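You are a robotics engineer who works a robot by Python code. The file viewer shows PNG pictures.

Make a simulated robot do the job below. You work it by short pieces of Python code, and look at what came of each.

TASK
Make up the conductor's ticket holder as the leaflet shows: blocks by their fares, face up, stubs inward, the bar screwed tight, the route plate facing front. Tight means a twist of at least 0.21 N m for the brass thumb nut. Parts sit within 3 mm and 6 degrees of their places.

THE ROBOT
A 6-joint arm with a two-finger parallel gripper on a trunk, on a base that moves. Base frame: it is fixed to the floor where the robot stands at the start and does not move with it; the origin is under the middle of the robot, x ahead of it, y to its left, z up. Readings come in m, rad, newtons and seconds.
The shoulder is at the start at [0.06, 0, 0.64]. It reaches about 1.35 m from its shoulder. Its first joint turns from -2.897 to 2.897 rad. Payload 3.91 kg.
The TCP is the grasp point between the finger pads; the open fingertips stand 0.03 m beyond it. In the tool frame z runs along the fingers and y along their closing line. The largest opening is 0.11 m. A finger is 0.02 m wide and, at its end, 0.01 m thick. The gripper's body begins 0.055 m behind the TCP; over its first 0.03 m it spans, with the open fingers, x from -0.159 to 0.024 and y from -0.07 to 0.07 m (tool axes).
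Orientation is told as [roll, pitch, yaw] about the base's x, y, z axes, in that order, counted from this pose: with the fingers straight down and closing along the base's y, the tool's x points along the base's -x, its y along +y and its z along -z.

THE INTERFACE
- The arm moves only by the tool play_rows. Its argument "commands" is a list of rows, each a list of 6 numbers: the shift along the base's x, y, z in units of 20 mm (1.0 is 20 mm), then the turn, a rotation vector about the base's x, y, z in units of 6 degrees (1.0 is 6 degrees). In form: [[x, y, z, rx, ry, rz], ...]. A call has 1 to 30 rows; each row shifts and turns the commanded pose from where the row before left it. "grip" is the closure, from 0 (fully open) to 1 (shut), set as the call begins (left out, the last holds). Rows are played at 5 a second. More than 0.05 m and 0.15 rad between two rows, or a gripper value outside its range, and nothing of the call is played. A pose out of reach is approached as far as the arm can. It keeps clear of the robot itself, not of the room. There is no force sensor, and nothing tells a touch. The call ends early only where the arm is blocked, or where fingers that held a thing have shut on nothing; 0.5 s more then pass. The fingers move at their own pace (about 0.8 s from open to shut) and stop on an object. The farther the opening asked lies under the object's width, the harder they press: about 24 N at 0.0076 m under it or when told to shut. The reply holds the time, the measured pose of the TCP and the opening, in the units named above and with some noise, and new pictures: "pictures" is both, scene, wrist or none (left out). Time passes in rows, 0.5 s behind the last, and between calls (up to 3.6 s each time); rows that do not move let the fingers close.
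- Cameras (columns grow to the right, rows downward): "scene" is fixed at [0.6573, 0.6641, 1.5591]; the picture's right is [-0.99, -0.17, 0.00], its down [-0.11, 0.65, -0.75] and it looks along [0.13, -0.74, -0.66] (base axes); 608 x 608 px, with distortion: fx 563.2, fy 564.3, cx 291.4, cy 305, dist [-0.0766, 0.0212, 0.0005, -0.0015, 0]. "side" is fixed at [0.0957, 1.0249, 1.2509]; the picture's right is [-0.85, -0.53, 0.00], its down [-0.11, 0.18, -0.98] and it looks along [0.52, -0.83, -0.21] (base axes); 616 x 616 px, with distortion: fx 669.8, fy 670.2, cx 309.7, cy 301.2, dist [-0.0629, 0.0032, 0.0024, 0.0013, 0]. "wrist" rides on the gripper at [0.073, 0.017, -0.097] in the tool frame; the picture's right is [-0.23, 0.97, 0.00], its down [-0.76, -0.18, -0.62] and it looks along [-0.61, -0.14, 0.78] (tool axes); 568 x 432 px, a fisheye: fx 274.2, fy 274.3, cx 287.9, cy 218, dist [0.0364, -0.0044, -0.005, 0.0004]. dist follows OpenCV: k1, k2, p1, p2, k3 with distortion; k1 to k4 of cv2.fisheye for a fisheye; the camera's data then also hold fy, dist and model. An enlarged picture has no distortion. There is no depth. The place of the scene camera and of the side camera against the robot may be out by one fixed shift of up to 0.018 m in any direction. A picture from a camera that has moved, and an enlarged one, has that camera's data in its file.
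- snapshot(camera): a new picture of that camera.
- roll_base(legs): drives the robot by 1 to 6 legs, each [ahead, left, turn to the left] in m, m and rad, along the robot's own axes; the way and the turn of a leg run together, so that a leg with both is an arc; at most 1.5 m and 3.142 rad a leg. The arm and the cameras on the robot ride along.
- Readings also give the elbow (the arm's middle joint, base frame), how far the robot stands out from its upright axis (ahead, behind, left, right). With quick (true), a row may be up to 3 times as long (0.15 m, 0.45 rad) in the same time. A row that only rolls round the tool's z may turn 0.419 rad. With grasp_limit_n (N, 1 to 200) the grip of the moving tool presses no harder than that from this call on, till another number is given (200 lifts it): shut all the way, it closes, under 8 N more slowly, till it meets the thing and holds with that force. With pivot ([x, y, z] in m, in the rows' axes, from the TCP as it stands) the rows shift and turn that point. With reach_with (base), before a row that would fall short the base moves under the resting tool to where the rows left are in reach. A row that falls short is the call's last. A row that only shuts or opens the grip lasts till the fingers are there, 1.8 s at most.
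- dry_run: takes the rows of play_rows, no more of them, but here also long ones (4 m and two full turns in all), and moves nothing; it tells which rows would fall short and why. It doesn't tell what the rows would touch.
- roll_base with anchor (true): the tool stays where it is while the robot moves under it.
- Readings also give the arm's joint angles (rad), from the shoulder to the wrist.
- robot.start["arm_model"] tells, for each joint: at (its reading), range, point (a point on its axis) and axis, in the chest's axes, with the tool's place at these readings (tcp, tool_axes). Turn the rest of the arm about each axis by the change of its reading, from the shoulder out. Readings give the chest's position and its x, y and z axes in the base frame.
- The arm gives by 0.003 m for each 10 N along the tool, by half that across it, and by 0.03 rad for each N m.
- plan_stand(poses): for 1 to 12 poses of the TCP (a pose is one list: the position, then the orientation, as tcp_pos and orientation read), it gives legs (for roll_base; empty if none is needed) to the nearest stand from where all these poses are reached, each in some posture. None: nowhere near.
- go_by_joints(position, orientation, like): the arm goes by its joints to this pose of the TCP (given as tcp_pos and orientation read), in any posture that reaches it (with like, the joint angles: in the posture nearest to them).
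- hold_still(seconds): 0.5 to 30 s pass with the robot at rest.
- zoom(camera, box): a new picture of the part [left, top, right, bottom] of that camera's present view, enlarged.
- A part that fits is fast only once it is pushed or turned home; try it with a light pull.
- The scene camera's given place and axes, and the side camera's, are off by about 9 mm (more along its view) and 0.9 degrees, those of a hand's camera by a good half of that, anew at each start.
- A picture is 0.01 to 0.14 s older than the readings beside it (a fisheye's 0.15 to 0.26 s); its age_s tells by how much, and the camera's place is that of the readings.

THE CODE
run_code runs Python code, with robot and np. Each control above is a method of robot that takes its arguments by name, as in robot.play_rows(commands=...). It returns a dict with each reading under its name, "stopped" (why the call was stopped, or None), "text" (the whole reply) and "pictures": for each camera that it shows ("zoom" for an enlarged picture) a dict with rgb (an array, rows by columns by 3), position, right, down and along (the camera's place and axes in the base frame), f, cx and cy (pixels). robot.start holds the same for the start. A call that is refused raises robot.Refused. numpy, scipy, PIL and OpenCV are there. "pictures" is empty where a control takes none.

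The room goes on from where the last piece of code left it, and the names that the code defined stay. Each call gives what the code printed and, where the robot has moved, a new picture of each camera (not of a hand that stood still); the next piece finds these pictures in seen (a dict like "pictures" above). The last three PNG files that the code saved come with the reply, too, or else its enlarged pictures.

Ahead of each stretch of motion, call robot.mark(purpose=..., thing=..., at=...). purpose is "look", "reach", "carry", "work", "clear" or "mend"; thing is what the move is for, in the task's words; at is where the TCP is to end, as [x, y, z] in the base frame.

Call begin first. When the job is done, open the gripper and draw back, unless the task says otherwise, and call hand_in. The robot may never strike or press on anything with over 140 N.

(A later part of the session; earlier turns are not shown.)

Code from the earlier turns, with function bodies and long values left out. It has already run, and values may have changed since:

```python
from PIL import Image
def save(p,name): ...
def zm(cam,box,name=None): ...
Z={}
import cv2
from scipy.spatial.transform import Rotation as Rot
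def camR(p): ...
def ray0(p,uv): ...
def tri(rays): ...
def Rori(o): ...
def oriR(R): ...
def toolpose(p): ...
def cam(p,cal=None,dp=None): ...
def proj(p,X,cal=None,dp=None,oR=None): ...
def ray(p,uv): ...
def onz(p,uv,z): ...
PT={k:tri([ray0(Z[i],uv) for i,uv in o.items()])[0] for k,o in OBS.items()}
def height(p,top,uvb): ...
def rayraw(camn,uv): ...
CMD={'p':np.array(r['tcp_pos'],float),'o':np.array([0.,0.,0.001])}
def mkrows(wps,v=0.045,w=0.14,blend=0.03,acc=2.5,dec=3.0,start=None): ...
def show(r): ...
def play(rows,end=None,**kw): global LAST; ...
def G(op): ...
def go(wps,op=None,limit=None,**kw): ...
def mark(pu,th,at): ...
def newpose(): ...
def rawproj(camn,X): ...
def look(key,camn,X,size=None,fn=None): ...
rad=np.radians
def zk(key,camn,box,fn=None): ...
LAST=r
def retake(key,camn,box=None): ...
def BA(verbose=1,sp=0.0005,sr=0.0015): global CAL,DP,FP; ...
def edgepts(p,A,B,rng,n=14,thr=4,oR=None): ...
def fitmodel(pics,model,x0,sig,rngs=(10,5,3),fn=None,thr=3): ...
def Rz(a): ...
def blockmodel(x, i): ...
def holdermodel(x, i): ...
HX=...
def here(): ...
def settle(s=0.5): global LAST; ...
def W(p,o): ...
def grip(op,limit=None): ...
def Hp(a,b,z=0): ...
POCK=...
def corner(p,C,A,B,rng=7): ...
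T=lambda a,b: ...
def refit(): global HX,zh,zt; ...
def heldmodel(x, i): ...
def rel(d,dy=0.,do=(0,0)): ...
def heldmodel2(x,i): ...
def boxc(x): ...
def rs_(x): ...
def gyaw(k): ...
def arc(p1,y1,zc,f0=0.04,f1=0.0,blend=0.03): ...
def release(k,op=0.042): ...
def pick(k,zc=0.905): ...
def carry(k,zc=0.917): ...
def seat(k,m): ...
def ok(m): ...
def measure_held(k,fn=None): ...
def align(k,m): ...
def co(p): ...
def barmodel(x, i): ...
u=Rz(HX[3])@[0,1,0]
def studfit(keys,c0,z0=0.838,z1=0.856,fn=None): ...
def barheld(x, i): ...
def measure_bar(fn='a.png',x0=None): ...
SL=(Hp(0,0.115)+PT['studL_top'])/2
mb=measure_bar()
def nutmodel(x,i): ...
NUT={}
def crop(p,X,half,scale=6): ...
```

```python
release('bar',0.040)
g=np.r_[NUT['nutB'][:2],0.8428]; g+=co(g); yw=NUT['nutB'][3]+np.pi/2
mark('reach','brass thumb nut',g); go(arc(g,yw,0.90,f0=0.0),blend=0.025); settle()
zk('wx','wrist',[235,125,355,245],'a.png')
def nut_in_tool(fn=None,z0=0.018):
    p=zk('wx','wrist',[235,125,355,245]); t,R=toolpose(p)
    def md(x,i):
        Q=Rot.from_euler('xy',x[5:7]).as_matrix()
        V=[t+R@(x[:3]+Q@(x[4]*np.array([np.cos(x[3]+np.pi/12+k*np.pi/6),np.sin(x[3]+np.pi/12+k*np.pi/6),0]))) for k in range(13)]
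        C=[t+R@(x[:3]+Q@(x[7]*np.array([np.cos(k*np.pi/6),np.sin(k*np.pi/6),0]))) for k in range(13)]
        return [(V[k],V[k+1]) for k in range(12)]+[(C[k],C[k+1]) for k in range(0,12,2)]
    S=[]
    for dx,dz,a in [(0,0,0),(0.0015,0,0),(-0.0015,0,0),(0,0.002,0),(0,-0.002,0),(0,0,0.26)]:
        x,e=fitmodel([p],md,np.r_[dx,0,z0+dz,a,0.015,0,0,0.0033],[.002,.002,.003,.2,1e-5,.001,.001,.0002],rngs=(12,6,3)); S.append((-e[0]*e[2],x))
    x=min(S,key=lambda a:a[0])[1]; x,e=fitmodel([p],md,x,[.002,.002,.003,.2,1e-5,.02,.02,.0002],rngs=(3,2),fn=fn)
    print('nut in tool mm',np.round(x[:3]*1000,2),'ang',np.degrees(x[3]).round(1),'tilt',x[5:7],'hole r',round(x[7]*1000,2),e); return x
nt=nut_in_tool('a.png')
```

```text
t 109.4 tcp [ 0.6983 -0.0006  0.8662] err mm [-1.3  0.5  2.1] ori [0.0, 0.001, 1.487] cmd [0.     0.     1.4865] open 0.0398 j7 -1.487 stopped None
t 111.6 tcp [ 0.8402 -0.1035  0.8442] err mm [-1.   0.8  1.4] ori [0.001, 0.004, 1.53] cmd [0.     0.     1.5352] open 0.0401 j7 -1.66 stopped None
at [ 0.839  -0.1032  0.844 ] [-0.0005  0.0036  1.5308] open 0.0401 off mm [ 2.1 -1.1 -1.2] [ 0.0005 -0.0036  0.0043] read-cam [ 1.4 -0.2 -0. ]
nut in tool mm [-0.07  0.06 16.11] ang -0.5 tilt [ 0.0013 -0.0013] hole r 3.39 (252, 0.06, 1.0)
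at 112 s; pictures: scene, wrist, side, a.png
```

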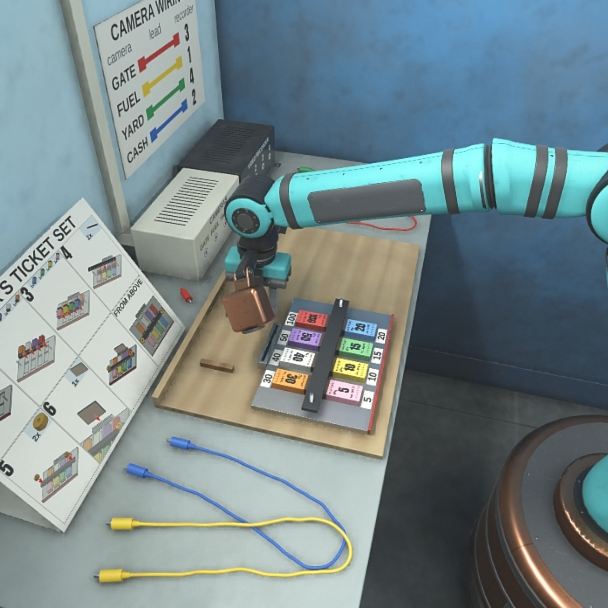

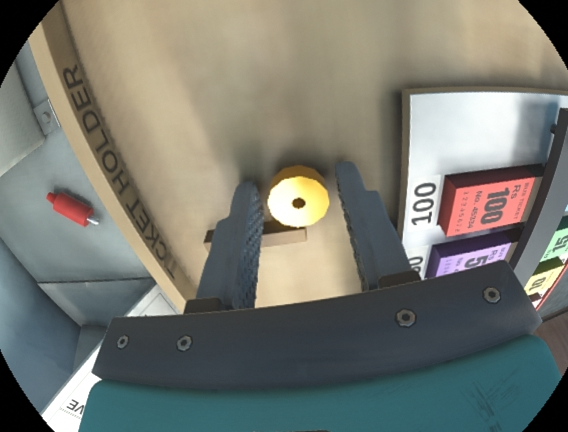

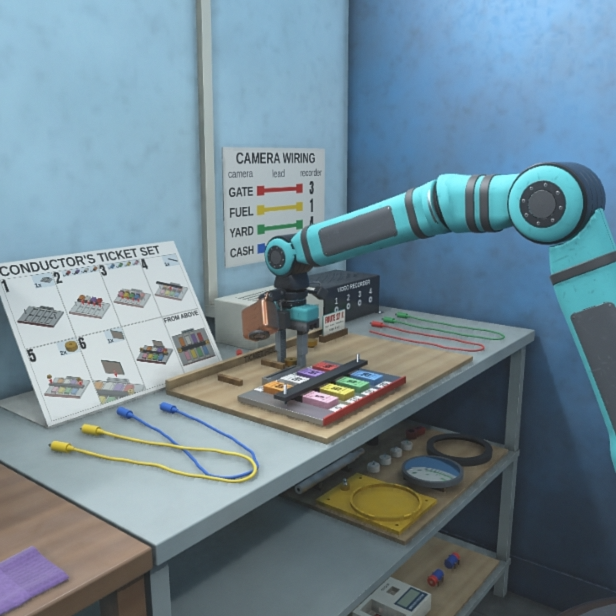

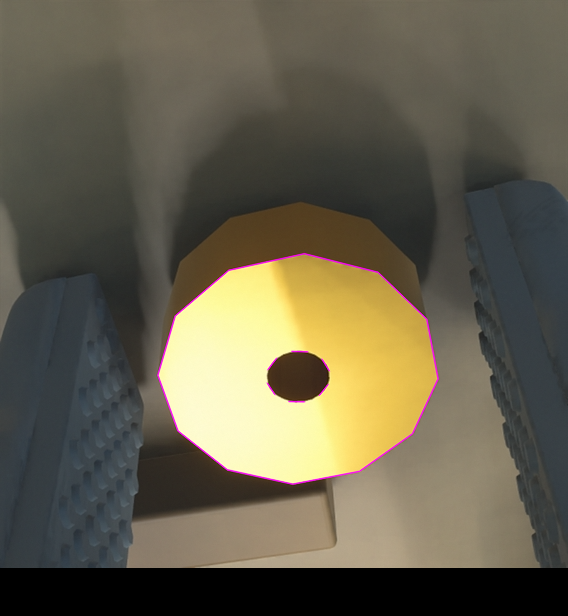

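```python
def bar_rest(fn=None):
    bc=np.r_[HX[:2],0.8425]; look('sb1','scene',bc+0.085*u); look('db1','side',bc+0.085*u); look('db2','side',bc-0.085*u)
    x,e=fitmodel([Z['sb1'],Z['db1'],Z['db2']],barheld,np.r_[bc,1.487,0,0],[.003,.003,.003,.01,.01,.003],rngs=(6,4,2),fn=fn); print('bar',x,e); return x
BR=bar_rest()
r=grip(0.0); assert 0.026<r['opening']<0.031
h=np.r_[SL[:2],0.8945]+[0.0003,-0.001,0]
mark('carry','brass thumb nut',h-[0,0,0.006]); go(arc(h,3.10,0.918,f0=0.0),blend=0.025); settle()
nt=nut_in_tool('c.png')
look('sx','scene',np.r_[SL[:2],0.87],fn='a.png'); look('dx','side',np.r_[SL[:2],0.87],fn='b.png');
```

```text
bar [ 0.6979 -0.0003  0.8431  1.4886  0.0003  0.0019] (207, 0.29, 0.88)
t 113.0 tcp [ 0.8403 -0.1036  0.844 ] err mm [-0.9  0.7  1.2] ori [0.0, 0.004, 1.528] cmd [0.     0.     1.5352] open 0.028 j7 -1.66 stopped None
t 116.7 tcp [0.7068 0.1144 0.8972] err mm [-1.8  1.4  2.7] ori [0.0, 0.001, 3.097] cmd [0.  0.  3.1] open 0.028 j7 -2.923 stopped None
at [0.7056 0.1121 0.8955] [0.0003 0.0008 3.0981] open 0.028 off mm [ 3.1  0.8 -1. ] [-0.0003 -0.0008  0.0019] read-cam [1.2 2.3 1.6]
nut in tool mm [-0.16  0.04 16.26] ang -0.6 tilt [ 0.0018 -0.0004] hole r 3.4 (238, 0.1, 0.96)
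at 117 s; pictures: scene, wrist, side, c.png, a.png, b.png
```

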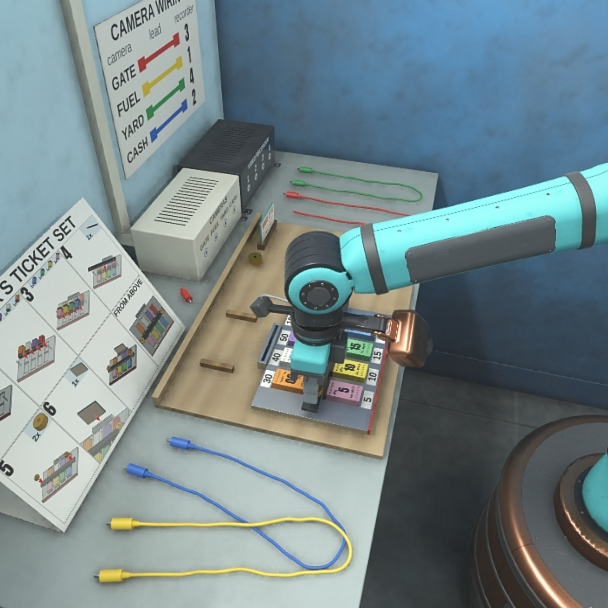

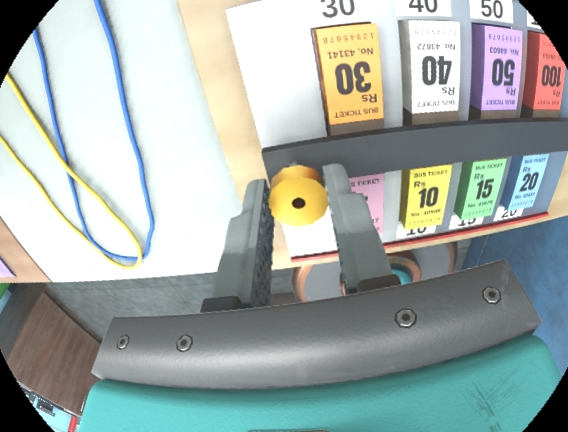

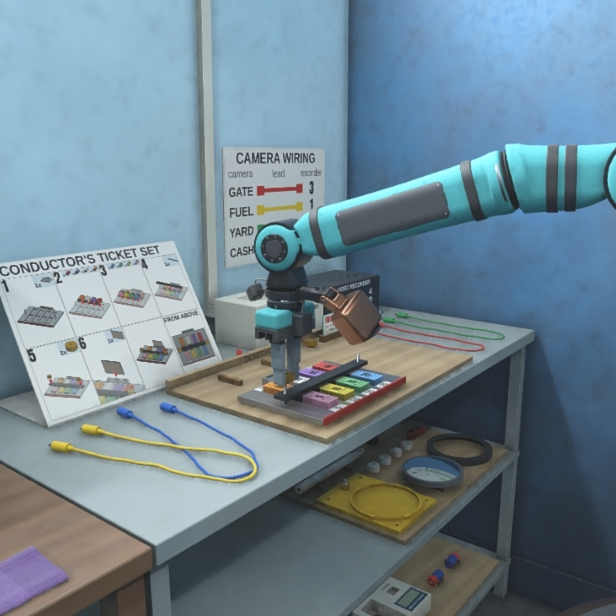

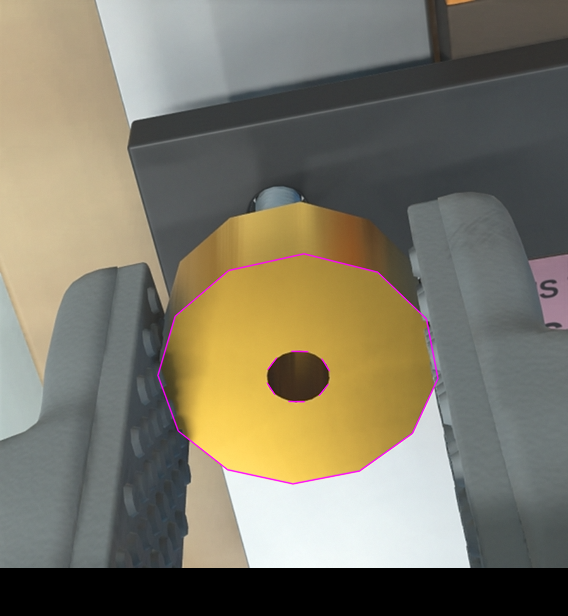

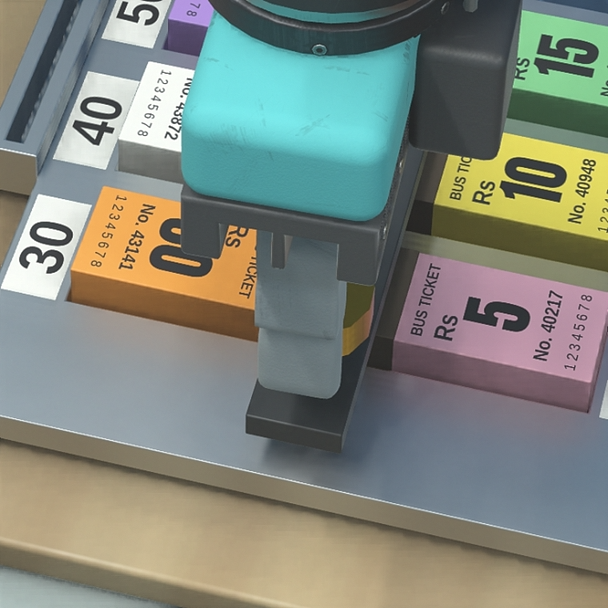

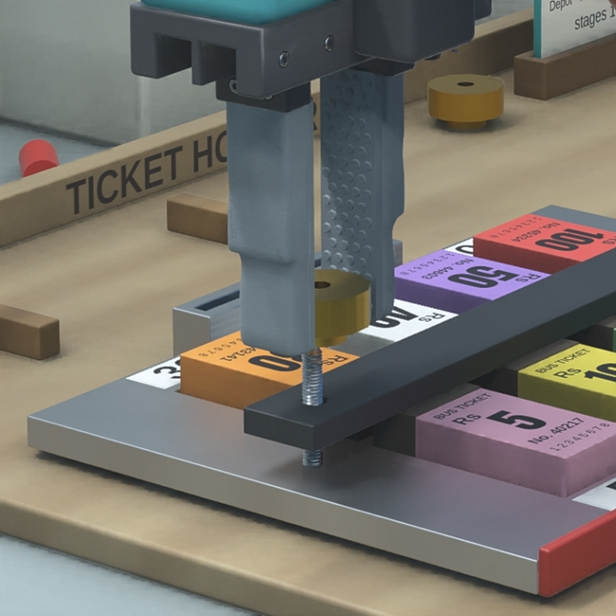

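```python
PB={}
for k in POCK:
    sd=HX[3]+(np.pi if POCK[k][0]>0 else 0); keys=['sSL','dSL'] if POCK[k][1]>0 else ['sSR','dSR']
    x,e=fitmodel([Z[i] for i in keys],blockmodel,np.r_[Hp(*POCK[k],0.0118),sd,.0702,.0321,.0162],[.002,.002,.001,.02,1e-5,1e-5,1e-5],rngs=(5,3,2)); PB[k]=x
    print(k,np.round((x[:3]-Hp(*POCK[k]))*1000,2),round(np.degrees(x[3]-sd),2),e)
def known_edges():
    E=[]
    for k,x in PB.items(): E+=blockmodel(x,0)[:4]
    R=Rz(BR[3]); T=lambda a,b:BR[:3]+R@np.array([a,b,0]); L,W_=0.1322,0.0131
    for s in (1,-1): E+=[(T(s*L,-W_),T(s*L,W_)),(T(s*L,W_),T(s*0.07,W_)),(T(s*L,-W_),T(s*0.07,-W_))]
    return E
def wrist_pose(boxes,fn=None):
    pics=[zk('wp%d'%i,'wrist',b) for i,b in enumerate(boxes)]; t,R=toolpose(pics[0]); E=known_edges(); Ev=[]
    for p in pics:
        o,Rc=cam(p); Ev.append([(A,B) for A,B in E if min((A-o)@Rc[:,2],(B-o)@Rc[:,2])>0.05])
    def md(x,i):
        Q=Rot.from_rotvec(x[3:]).as_matrix(); F=lambda X:t+Q.T@(X-t-x[:3])
        return [(F(A),F(B)) for A,B in Ev[i]]
    d0=(np.array(LAST['tcp_pos'])-t)*0.6
    x,e=fitmodel(pics,md,np.r_[d0,0,0,0],[.002]*3+[.003]*3,rngs=(12,7,3,2),fn=fn)
    Q=Rot.from_rotvec(x[3:]).as_matrix(); print('tool by wrist',t+x[:3],oriR(Q@R),e); return t+x[:3],Q@R
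tw,Rw=wrist_pose([[240,15,420,195],[385,40,545,230]],'a.png')
nw=tw+Rw@nt[:3]; print('nut top',nw,'stud',SL)
print(proj(Z['dx'],nw),proj(Z['dx'],np.r_[SL[:2],0.85]))
def nut_over(keys,c,yaw,fn):
    ims=[]
    for k in keys:
        p=Z[k]; im=crop(p,c-[0,0,0.008],80,4).copy(); c0=proj(p,c-[0,0,0.008]).astype(int)-80
        for dz in (0,-0.011):
            for A,B in nutmodel(np.r_[c+[0,0,dz],yaw,0.015],0)+(nutmodel(np.r_[c,yaw,0.0034],0) if dz==0 else []):
                a,b=[((proj(p,X)-c0+0.5)*4-0.5) for X in (A,B)]; cv2.line(im,tuple(int(v) for v in a*16),tuple(int(v) for v in b*16),(255,0,255),1,cv2.LINE_AA,4)
        ims.append(im)
    Image.fromarray(np.hstack(ims)).save(fn)
nut_over(['sx','dx'],nw,3.1,'b.png')
```

```text
red [-0.12  0.14 11.65] 0.83 (195, 0.41, 0.85)
purple [-0.56  0.01 11.82] 0.54 (165, 0.36, 0.93)
white [ 0.44  0.01 11.73] 0.32 (196, 0.48, 0.89)
orange [-0.32  0.23 11.79] 0.23 (195, 0.44, 0.9)
blue [-0.17  0.16 11.66] -0.56 (193, 0.35, 0.97)
green [-0.16  0.24 11.68] -0.9 (157, 0.37, 0.98)
yellow [ 0.07  0.1  11.84] -0.89 (148, 0.33, 0.93)
pink [-0.02  0.33 11.79] -0.71 (185, 0.4, 0.97)
tool by wrist [0.7066 0.1138 0.8944] [ 0.0028 -0.0037  3.098 ] (479, 0.46, 0.91)
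nut top [0.7064 0.1137 0.8781] stud [0.7083 0.114  0.8414]
[318.9151 285.7217] [313.3473 377.4613]
at 117 s; pictures: a.png, b.png
```

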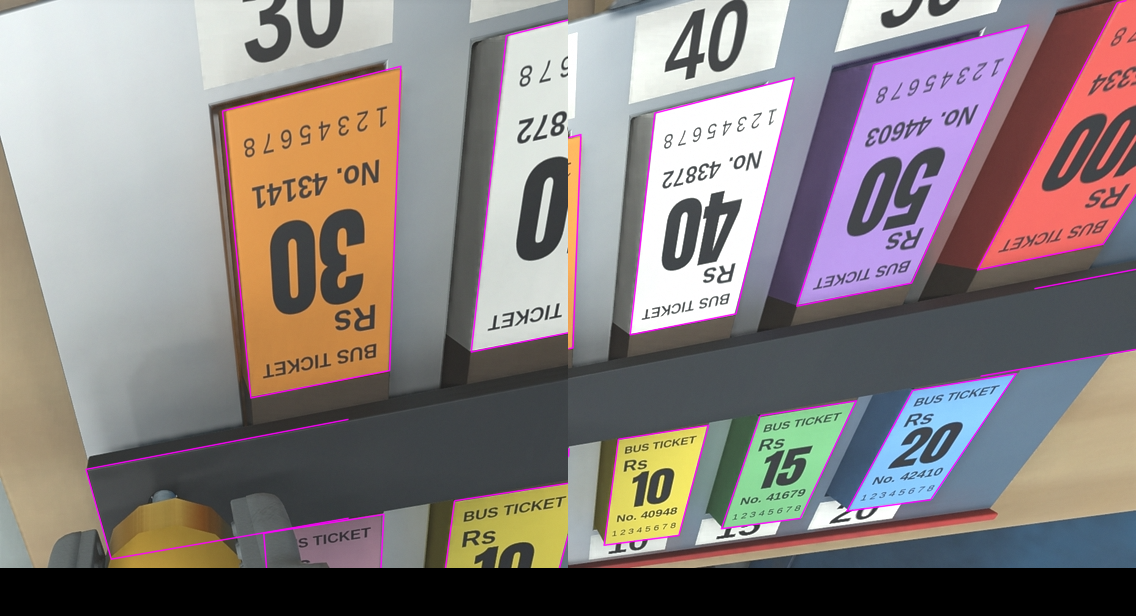

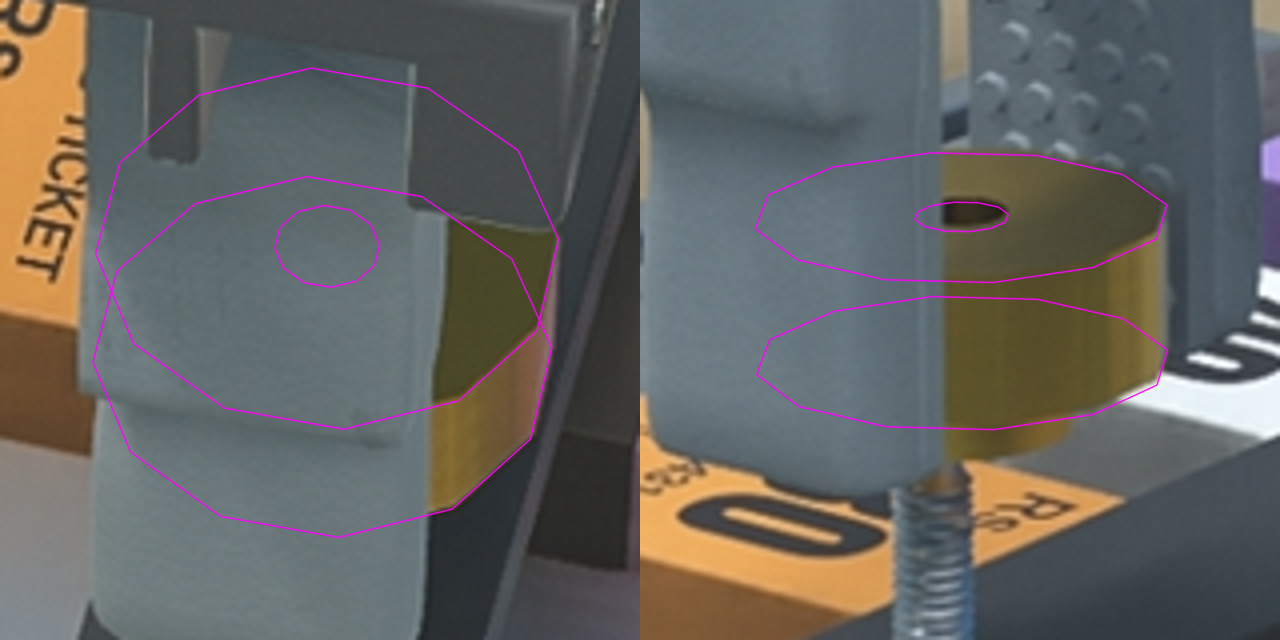

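```python
BOXL=[[240,15,420,195],[385,40,545,230]]
def nut_state(S,boxes,z0=0.0165,fn='b.png'):
    global nt,nw,tw,Rw
    nt=nut_in_tool(None,z0); tw,Rw=wrist_pose(boxes); nw=tw+Rw@nt[:3]
    print('nut top',nw,'need mm',np.round((S[:2]-nw[:2])*1000,2))
    look('sx','scene',np.r_[S[:2],0.865]); look('dx','side',np.r_[S[:2],0.865]); nut_over(['sx','dx'],nw,oriR(Rw)[2]-nt[3],fn)
    return S[:2]-nw[:2]
go([rel([0.0018,0.0003,-0.0025])],v=0.008); settle(); d=nut_state(SL,BOXL)
```

```text
t 118.0 tcp [0.7089 0.1142 0.8933] err mm [-1.5  0.9  1.3] ori [0.0, 0.001, 3.095] cmd [0.  0.  3.1] open 0.028 j7 -2.922 stopped None
at [0.7072 0.1139 0.893 ] [-0.0013 -0.0006  3.0973] open 0.028 off mm [ 3.3 -0.6 -1. ] [0.0013 0.0006 0.0027] read-cam [1.6 0.3 0.1]
nut in tool mm [-0.14  0.05 16.24] ang -0.6 tilt [0.0019 0.0003] hole r 3.4 (239, 0.14, 0.96)
tool by wrist [0.709  0.1145 0.8918] [ 0.0021 -0.0038  3.0976] (470, 0.45, 0.9)
nut top [0.7088 0.1145 0.8756] need mm [-0.47 -0.49]
at 118 s; pictures: scene, wrist, side, b.png
```

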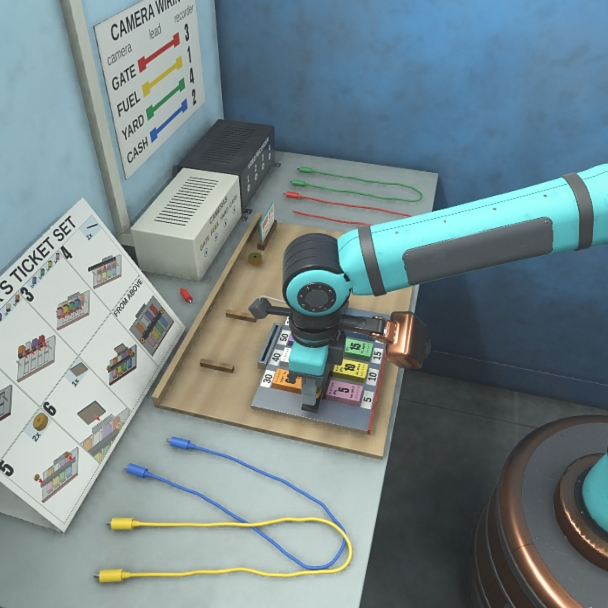

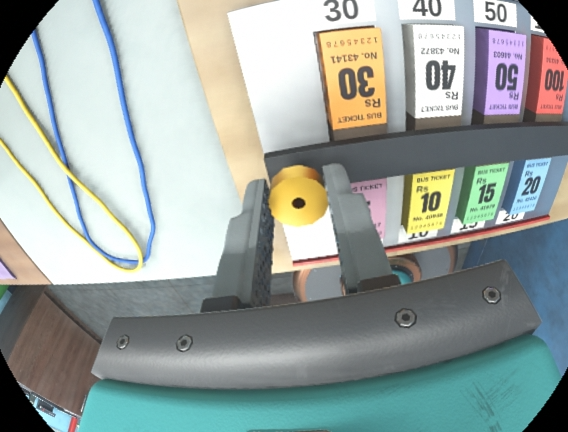

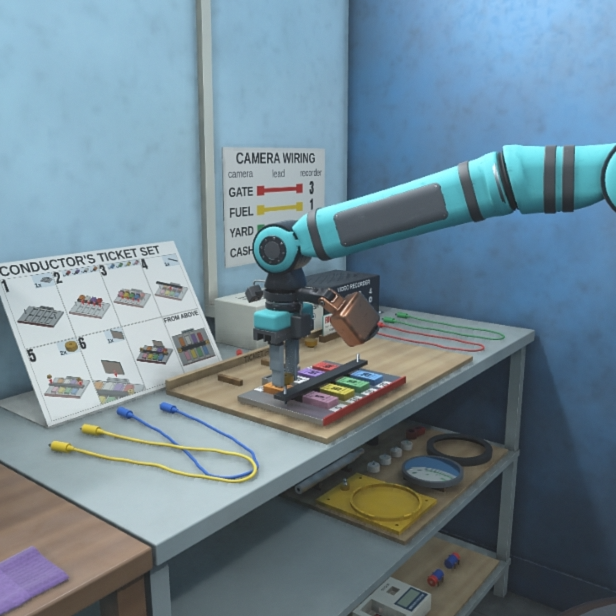

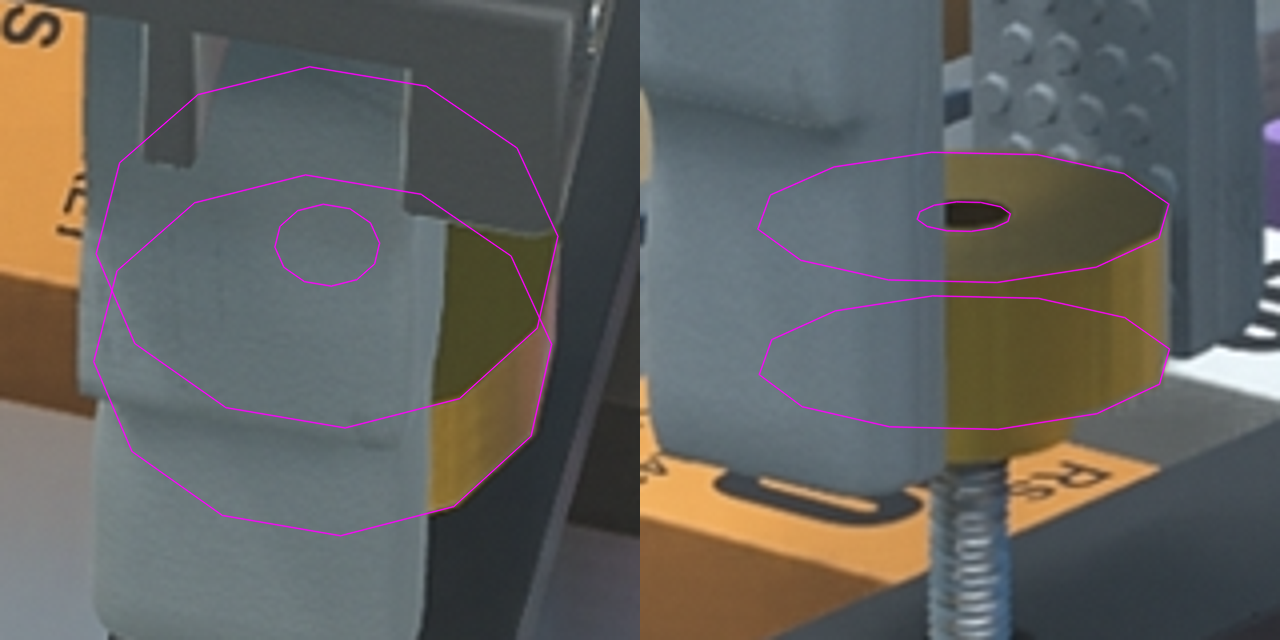

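```python
go([rel([-0.0003,-0.0003,-0.005])],v=0.004); settle(); d=nut_state(SL,BOXL); print(CMD)
```

```text
t 119.6 tcp [0.7099 0.1144 0.8879] err mm [-0.2  1.4  0.9] ori [0.0, 0.001, 3.095] cmd [0.  0.  3.1] open 0.028 j7 -2.923 stopped None
at [0.7079 0.1135 0.8877] [-0.0017  0.0003  3.0974] open 0.028 off mm [ 2.2 -0.5 -0.7] [ 0.0017 -0.0003  0.0026] read-cam [2.  1.  0.1]
nut in tool mm [-0.14  0.05 16.23] ang -0.7 tilt [0.0017 0.0006] hole r 3.4 (239, 0.13, 0.96)
tool by wrist [0.7091 0.1143 0.8873] [ 0.0018 -0.0037  3.0976] (467, 0.46, 0.89)
nut top [0.7089 0.1142 0.871 ] need mm [-0.53 -0.25]
{'p': array([0.7101, 0.113 , 0.887 ]), 'o': array([0. , 0. , 3.1])}
at 120 s; pictures: scene, wrist, side, b.png
```

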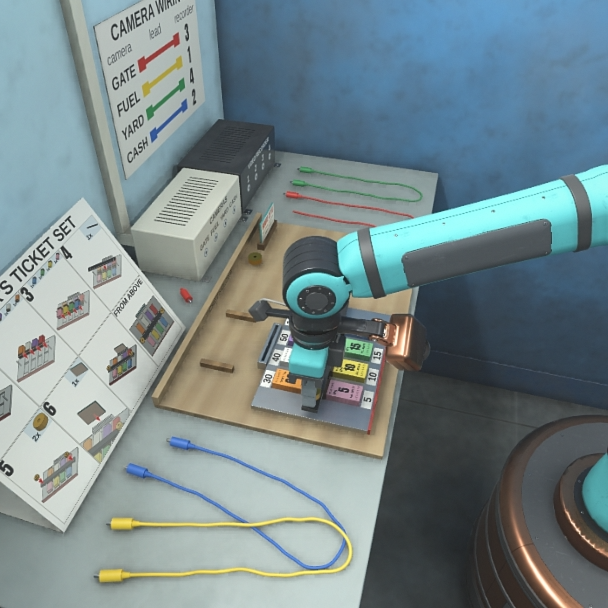

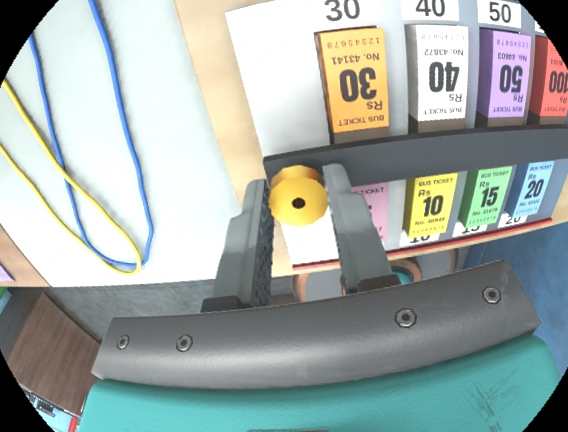

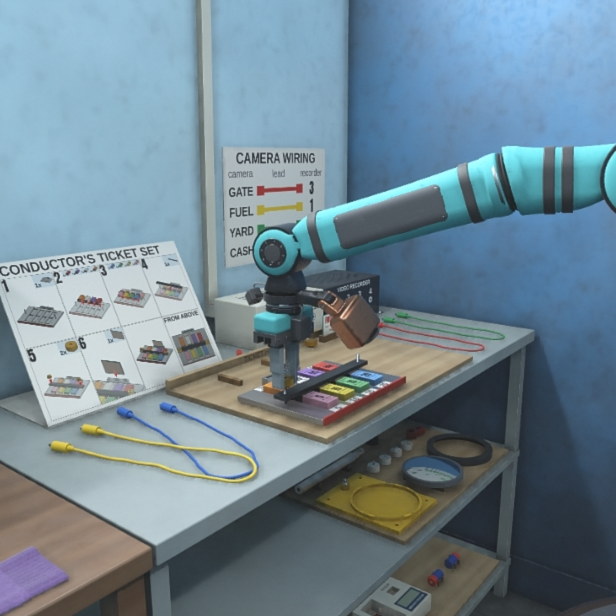

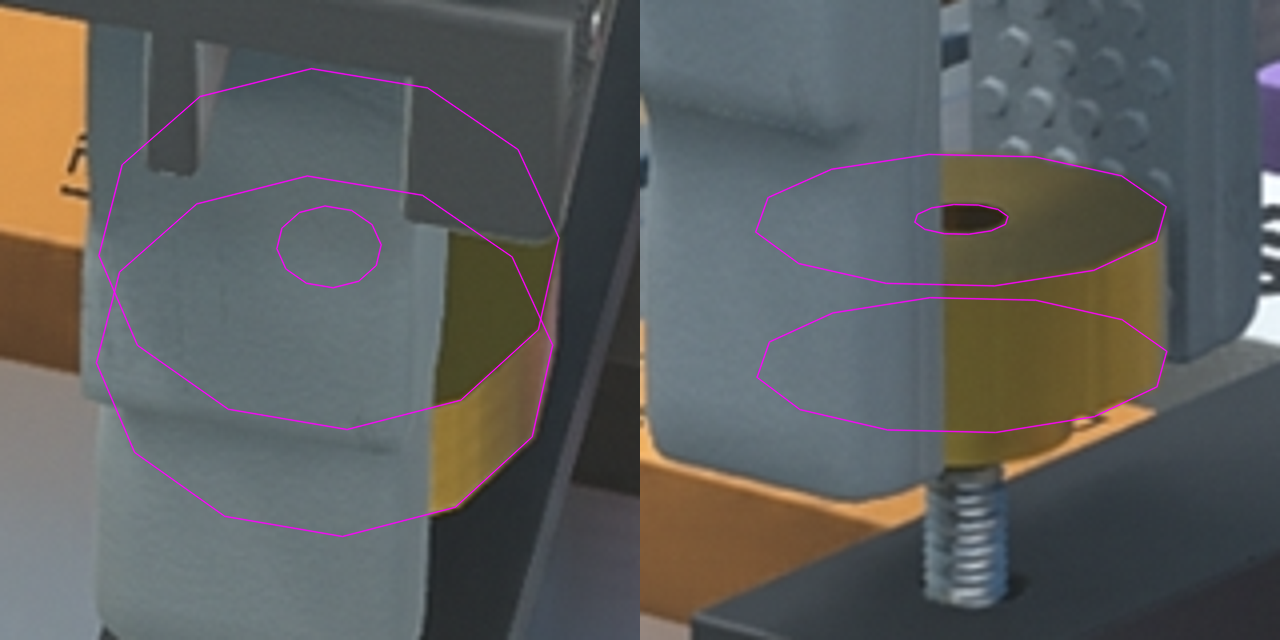

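```python
z0=nw[2]; go([rel([-0.0004,-0.0001,-0.004])],v=0.004); settle(); d=nut_state(SL,BOXL); print('moved',nw[2]-z0,CMD)
```

```text
t 120.9 tcp [0.7098 0.1144 0.8849] err mm [0.1 1.5 1.9] ori [-0.002, 0.001, 3.097] cmd [0.  0.  3.1] open 0.028 j7 -2.923 stopped None
at [0.7084 0.1129 0.8852] [-0.0006  0.0006  3.098 ] open 0.028 off mm [ 1.4 -0.  -2.2] [ 0.0006 -0.0006  0.002 ] read-cam [1.6 0.7 0.6]
nut in tool mm [-0.14  0.05 16.24] ang -0.7 tilt [ 0.0016 -0.0003] hole r 3.4 (238, 0.1, 0.95)
tool by wrist [0.709  0.1141 0.8834] [ 0.0022 -0.0037  3.0974] (456, 0.48, 0.89)
nut top [0.7088 0.114  0.8672] need mm [-0.44 -0.06]
moved -0.0038140642930223345 {'p': array([0.7097, 0.1129, 0.883 ]), 'o': array([0. , 0. , 3.1])}
at 121 s; pictures: scene, wrist, side, b.png
```

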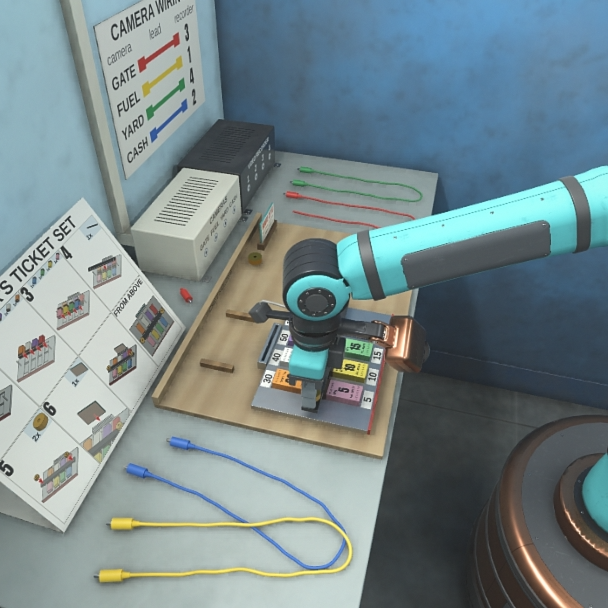

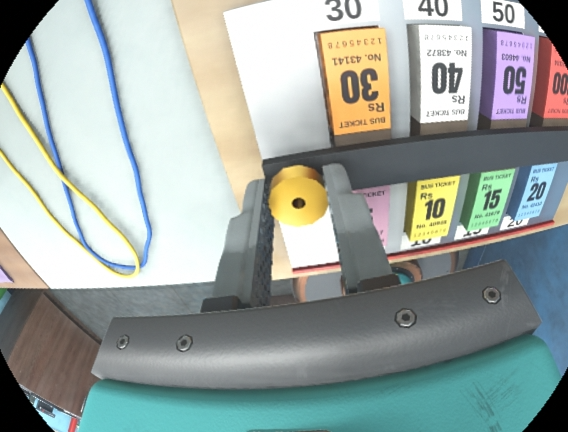

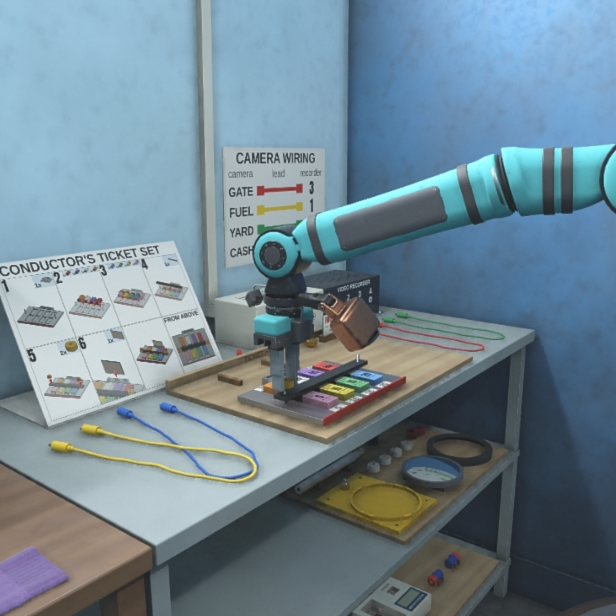

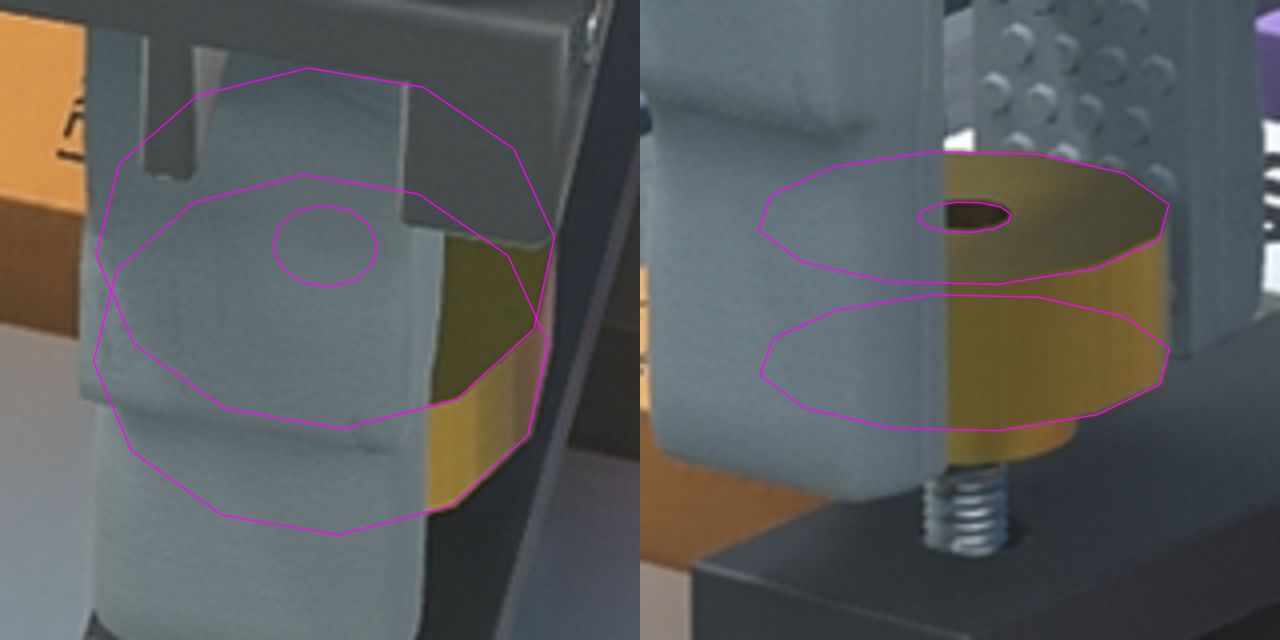

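```python
z0=nw[2]; go([rel([-0.0003,0,-0.005])],v=0.004); settle(); d=nut_state(SL,BOXL); print('moved',nw[2]-z0,CMD)
```

```text
t 122.5 tcp [0.7087 0.1151 0.8816] err mm [-0.7  2.2  3.6] ori [0.0, 0.0, 3.093] cmd [0.  0.  3.1] open 0.0274 j7 -2.92 stopped None
at [0.707  0.1133 0.8813] [-0.0008  0.0014  3.0948] open 0.0274 off mm [ 2.4 -0.4 -3.3] [ 0.0008 -0.0014  0.0052] read-cam [1.7 1.7 0.3]
nut in tool mm [ 0.16  0.05 16.21] ang -3.9 tilt [0.0005 0.0033] hole r 3.4 (244, 0.13, 0.92)
tool by wrist [0.7084 0.1146 0.8796] [ 0.0021 -0.0028  3.0948] (439, 0.48, 0.87)
nut top [0.7085 0.1145 0.8634] need mm [-0.15 -0.52]
moved -0.0038062403297242087 {'p': array([0.7094, 0.1129, 0.878 ]), 'o': array([0. , 0. , 3.1])}
at 123 s; pictures: scene, wrist, side, b.png
```

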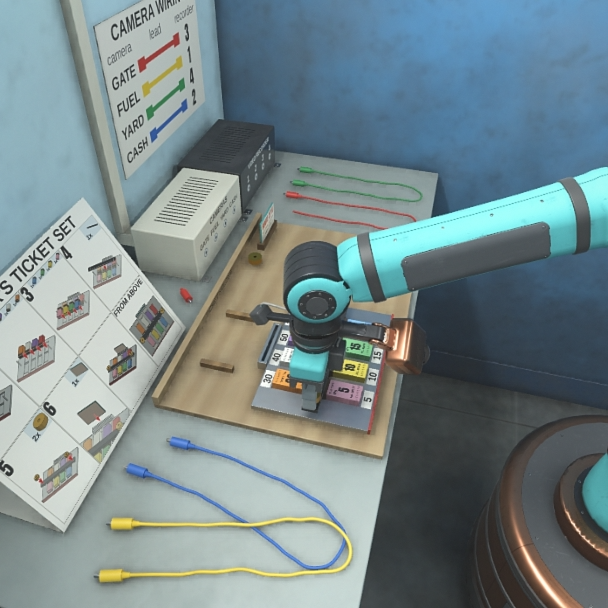

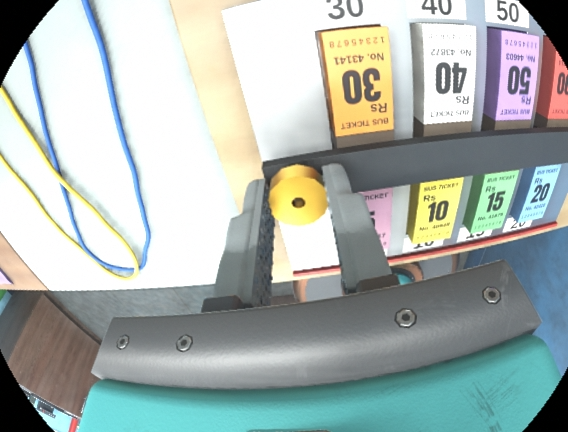

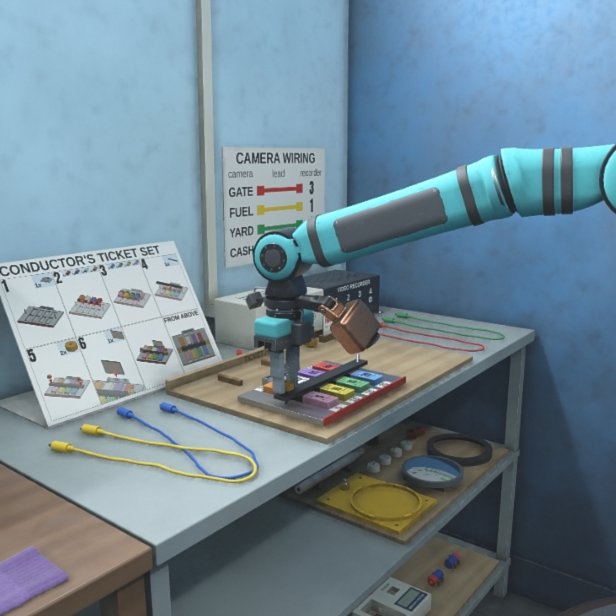

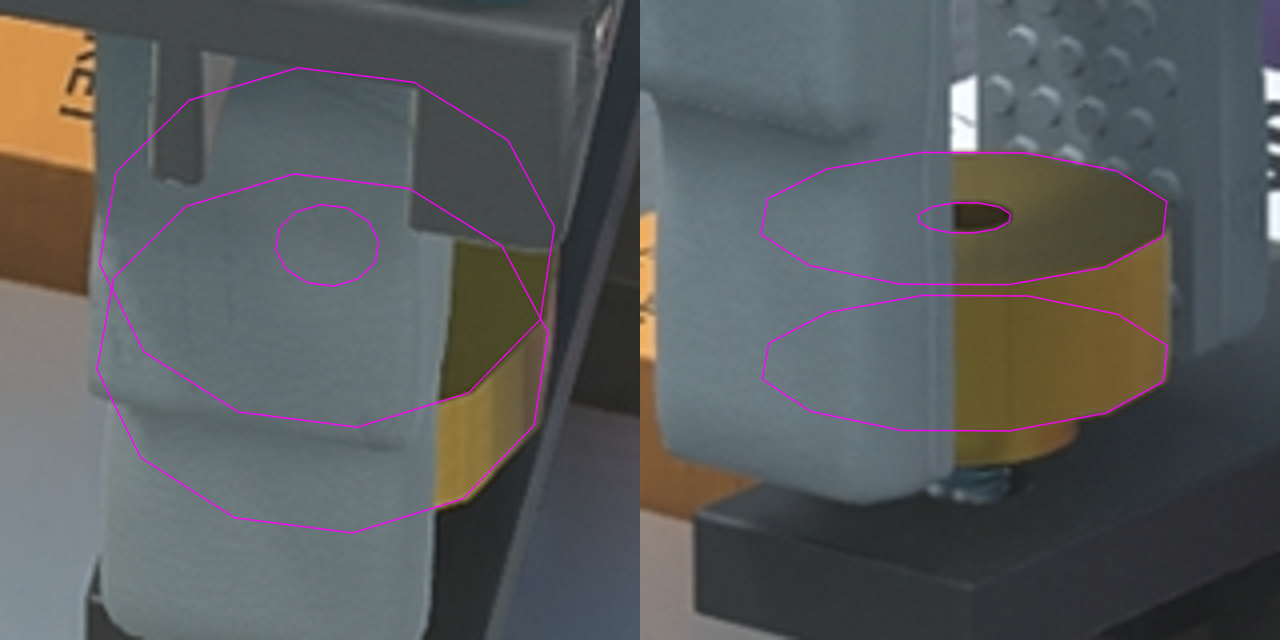

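```python
def twist(ang,dz=0.,w=0.40,dxy=(0,0),**kw):
    rows,end=mkrows([rel([dxy[0],dxy[1],dz],ang)],w=w,acc=1.6,dec=1.2)
    return play(rows,end,**kw)
def nut_side(S,z0,fn=None):
    """height of the nut's top from the side camera (hole and rim), axis taken on the stud"""
    p=look('dx','side',np.r_[S[:2],0.865]); look('sx','scene',np.r_[S[:2],0.865]); yaw=LAST['orientation'][2]-nt[3]
    md=lambda x,i: nutmodel(np.r_[x[:3],yaw,0.015],0)+nutmodel(np.r_[x[:3],0,0.0034],0)[::2]
    S_=[]
    for dz in (0,-0.001,-0.002,-0.003):
        x,e=fitmodel([p],md,np.r_[S[:2],z0+dz],[.0002,.0002,.003],rngs=(4,3,2)); S_.append((-e[0]*e[2],x,e))
    _,x,e=min(S_,key=lambda a:a[0]); print('nut top by side',x,e,'nut yaw',yaw)
    if fn: nut_over(['sx','dx'],x,yaw,fn)
    return x
ns0=nut_side(SL,0.8634)
mark('work','brass thumb nut',CMD['p'])
twist(-1.6,-0.0002); settle(); nt=nut_in_tool('a.png',0.0165); ns=nut_side(SL,ns0[2],'b.png')
```

```text
nut top by side [0.7087 0.114  0.8633] (159, 0.14, 0.94) nut yaw 3.160342875679158
t 124.7 tcp [0.7086 0.115  0.8813] err mm [-0.8  2.1  3.5] ori [0.001, 0.0, 1.505] cmd [0.  0.  1.5] open 0.0269 j7 -1.328 stopped None
at [0.7053 0.1148 0.8804] [0.0031 0.0012 1.5029] open 0.0269 off mm [ 4.1 -1.9 -2.6] [-0.0031 -0.0012 -0.0029] read-cam [3.3 0.2 0.9]
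nut in tool mm [ 0.13  0.04 16.24] ang -6.0 tilt [0.0026 0.0011] hole r 3.4 (240, 0.13, 0.95)
nut top by side [0.7087 0.114  0.8631] (191, 0.22, 0.96) nut yaw 1.6080200195291938
at 125 s; pictures: scene, wrist, side, a.png, b.png
```

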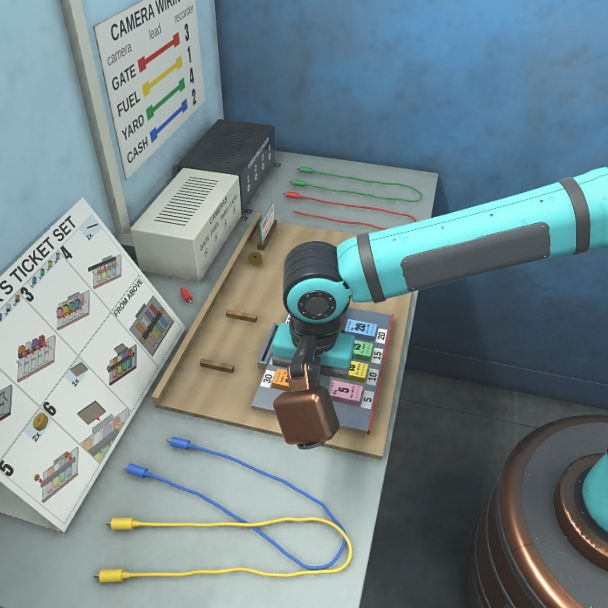

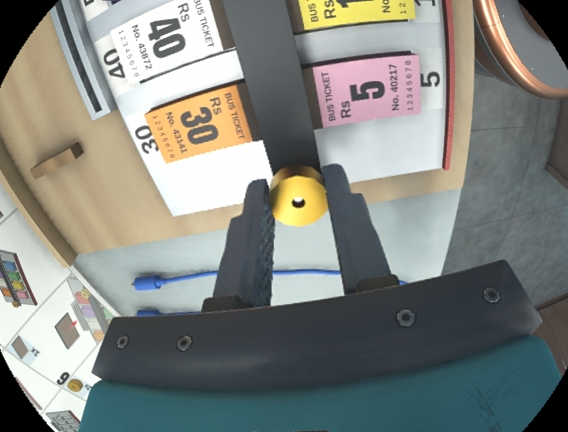

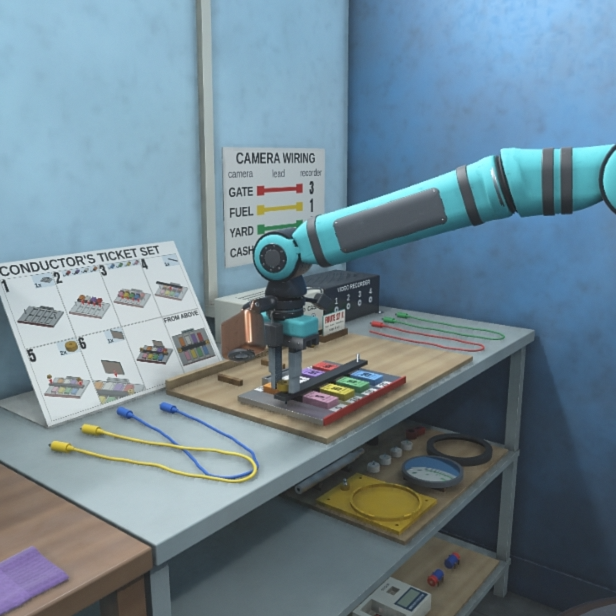

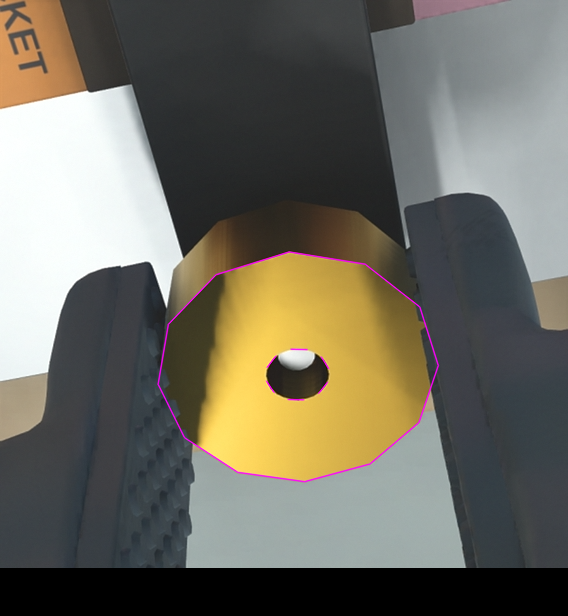

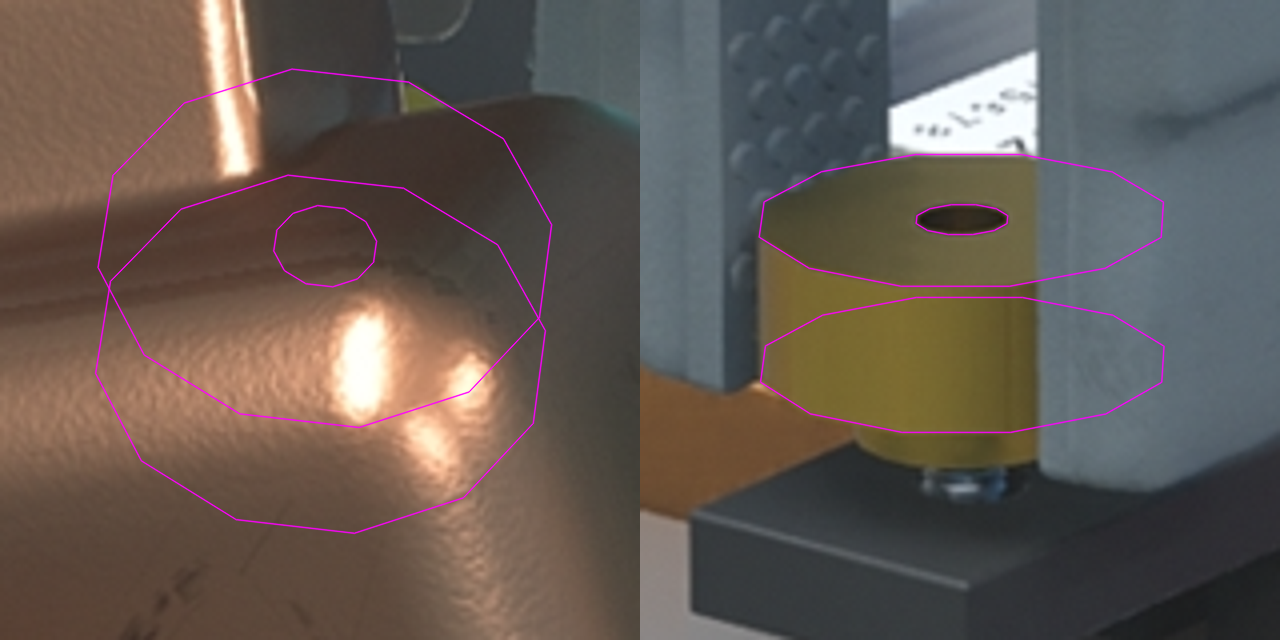

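```python
twist(-rad(105),-0.0001); nt=nut_in_tool('a.png',0.0165); ns=nut_side(SL,ns[2],'b.png')
```

```text
t 127.0 tcp [0.7075 0.1136 0.8814] err mm [-1.9  0.7  3.7] ori [0.001, 0.001, -0.329] cmd [ 0.      0.     -0.3326] open 0.0269 j7 0.504 stopped None
nut in tool mm [ 0.29  0.07 15.97] ang -6.1 tilt [0.0023 0.0067] hole r 3.4 (237, 0.12, 0.92)
nut top by side [0.7087 0.114  0.8628] (190, 0.17, 0.99) nut yaw -0.22293037936628995
at 127 s; pictures: scene, wrist, side, a.png, b.png
```

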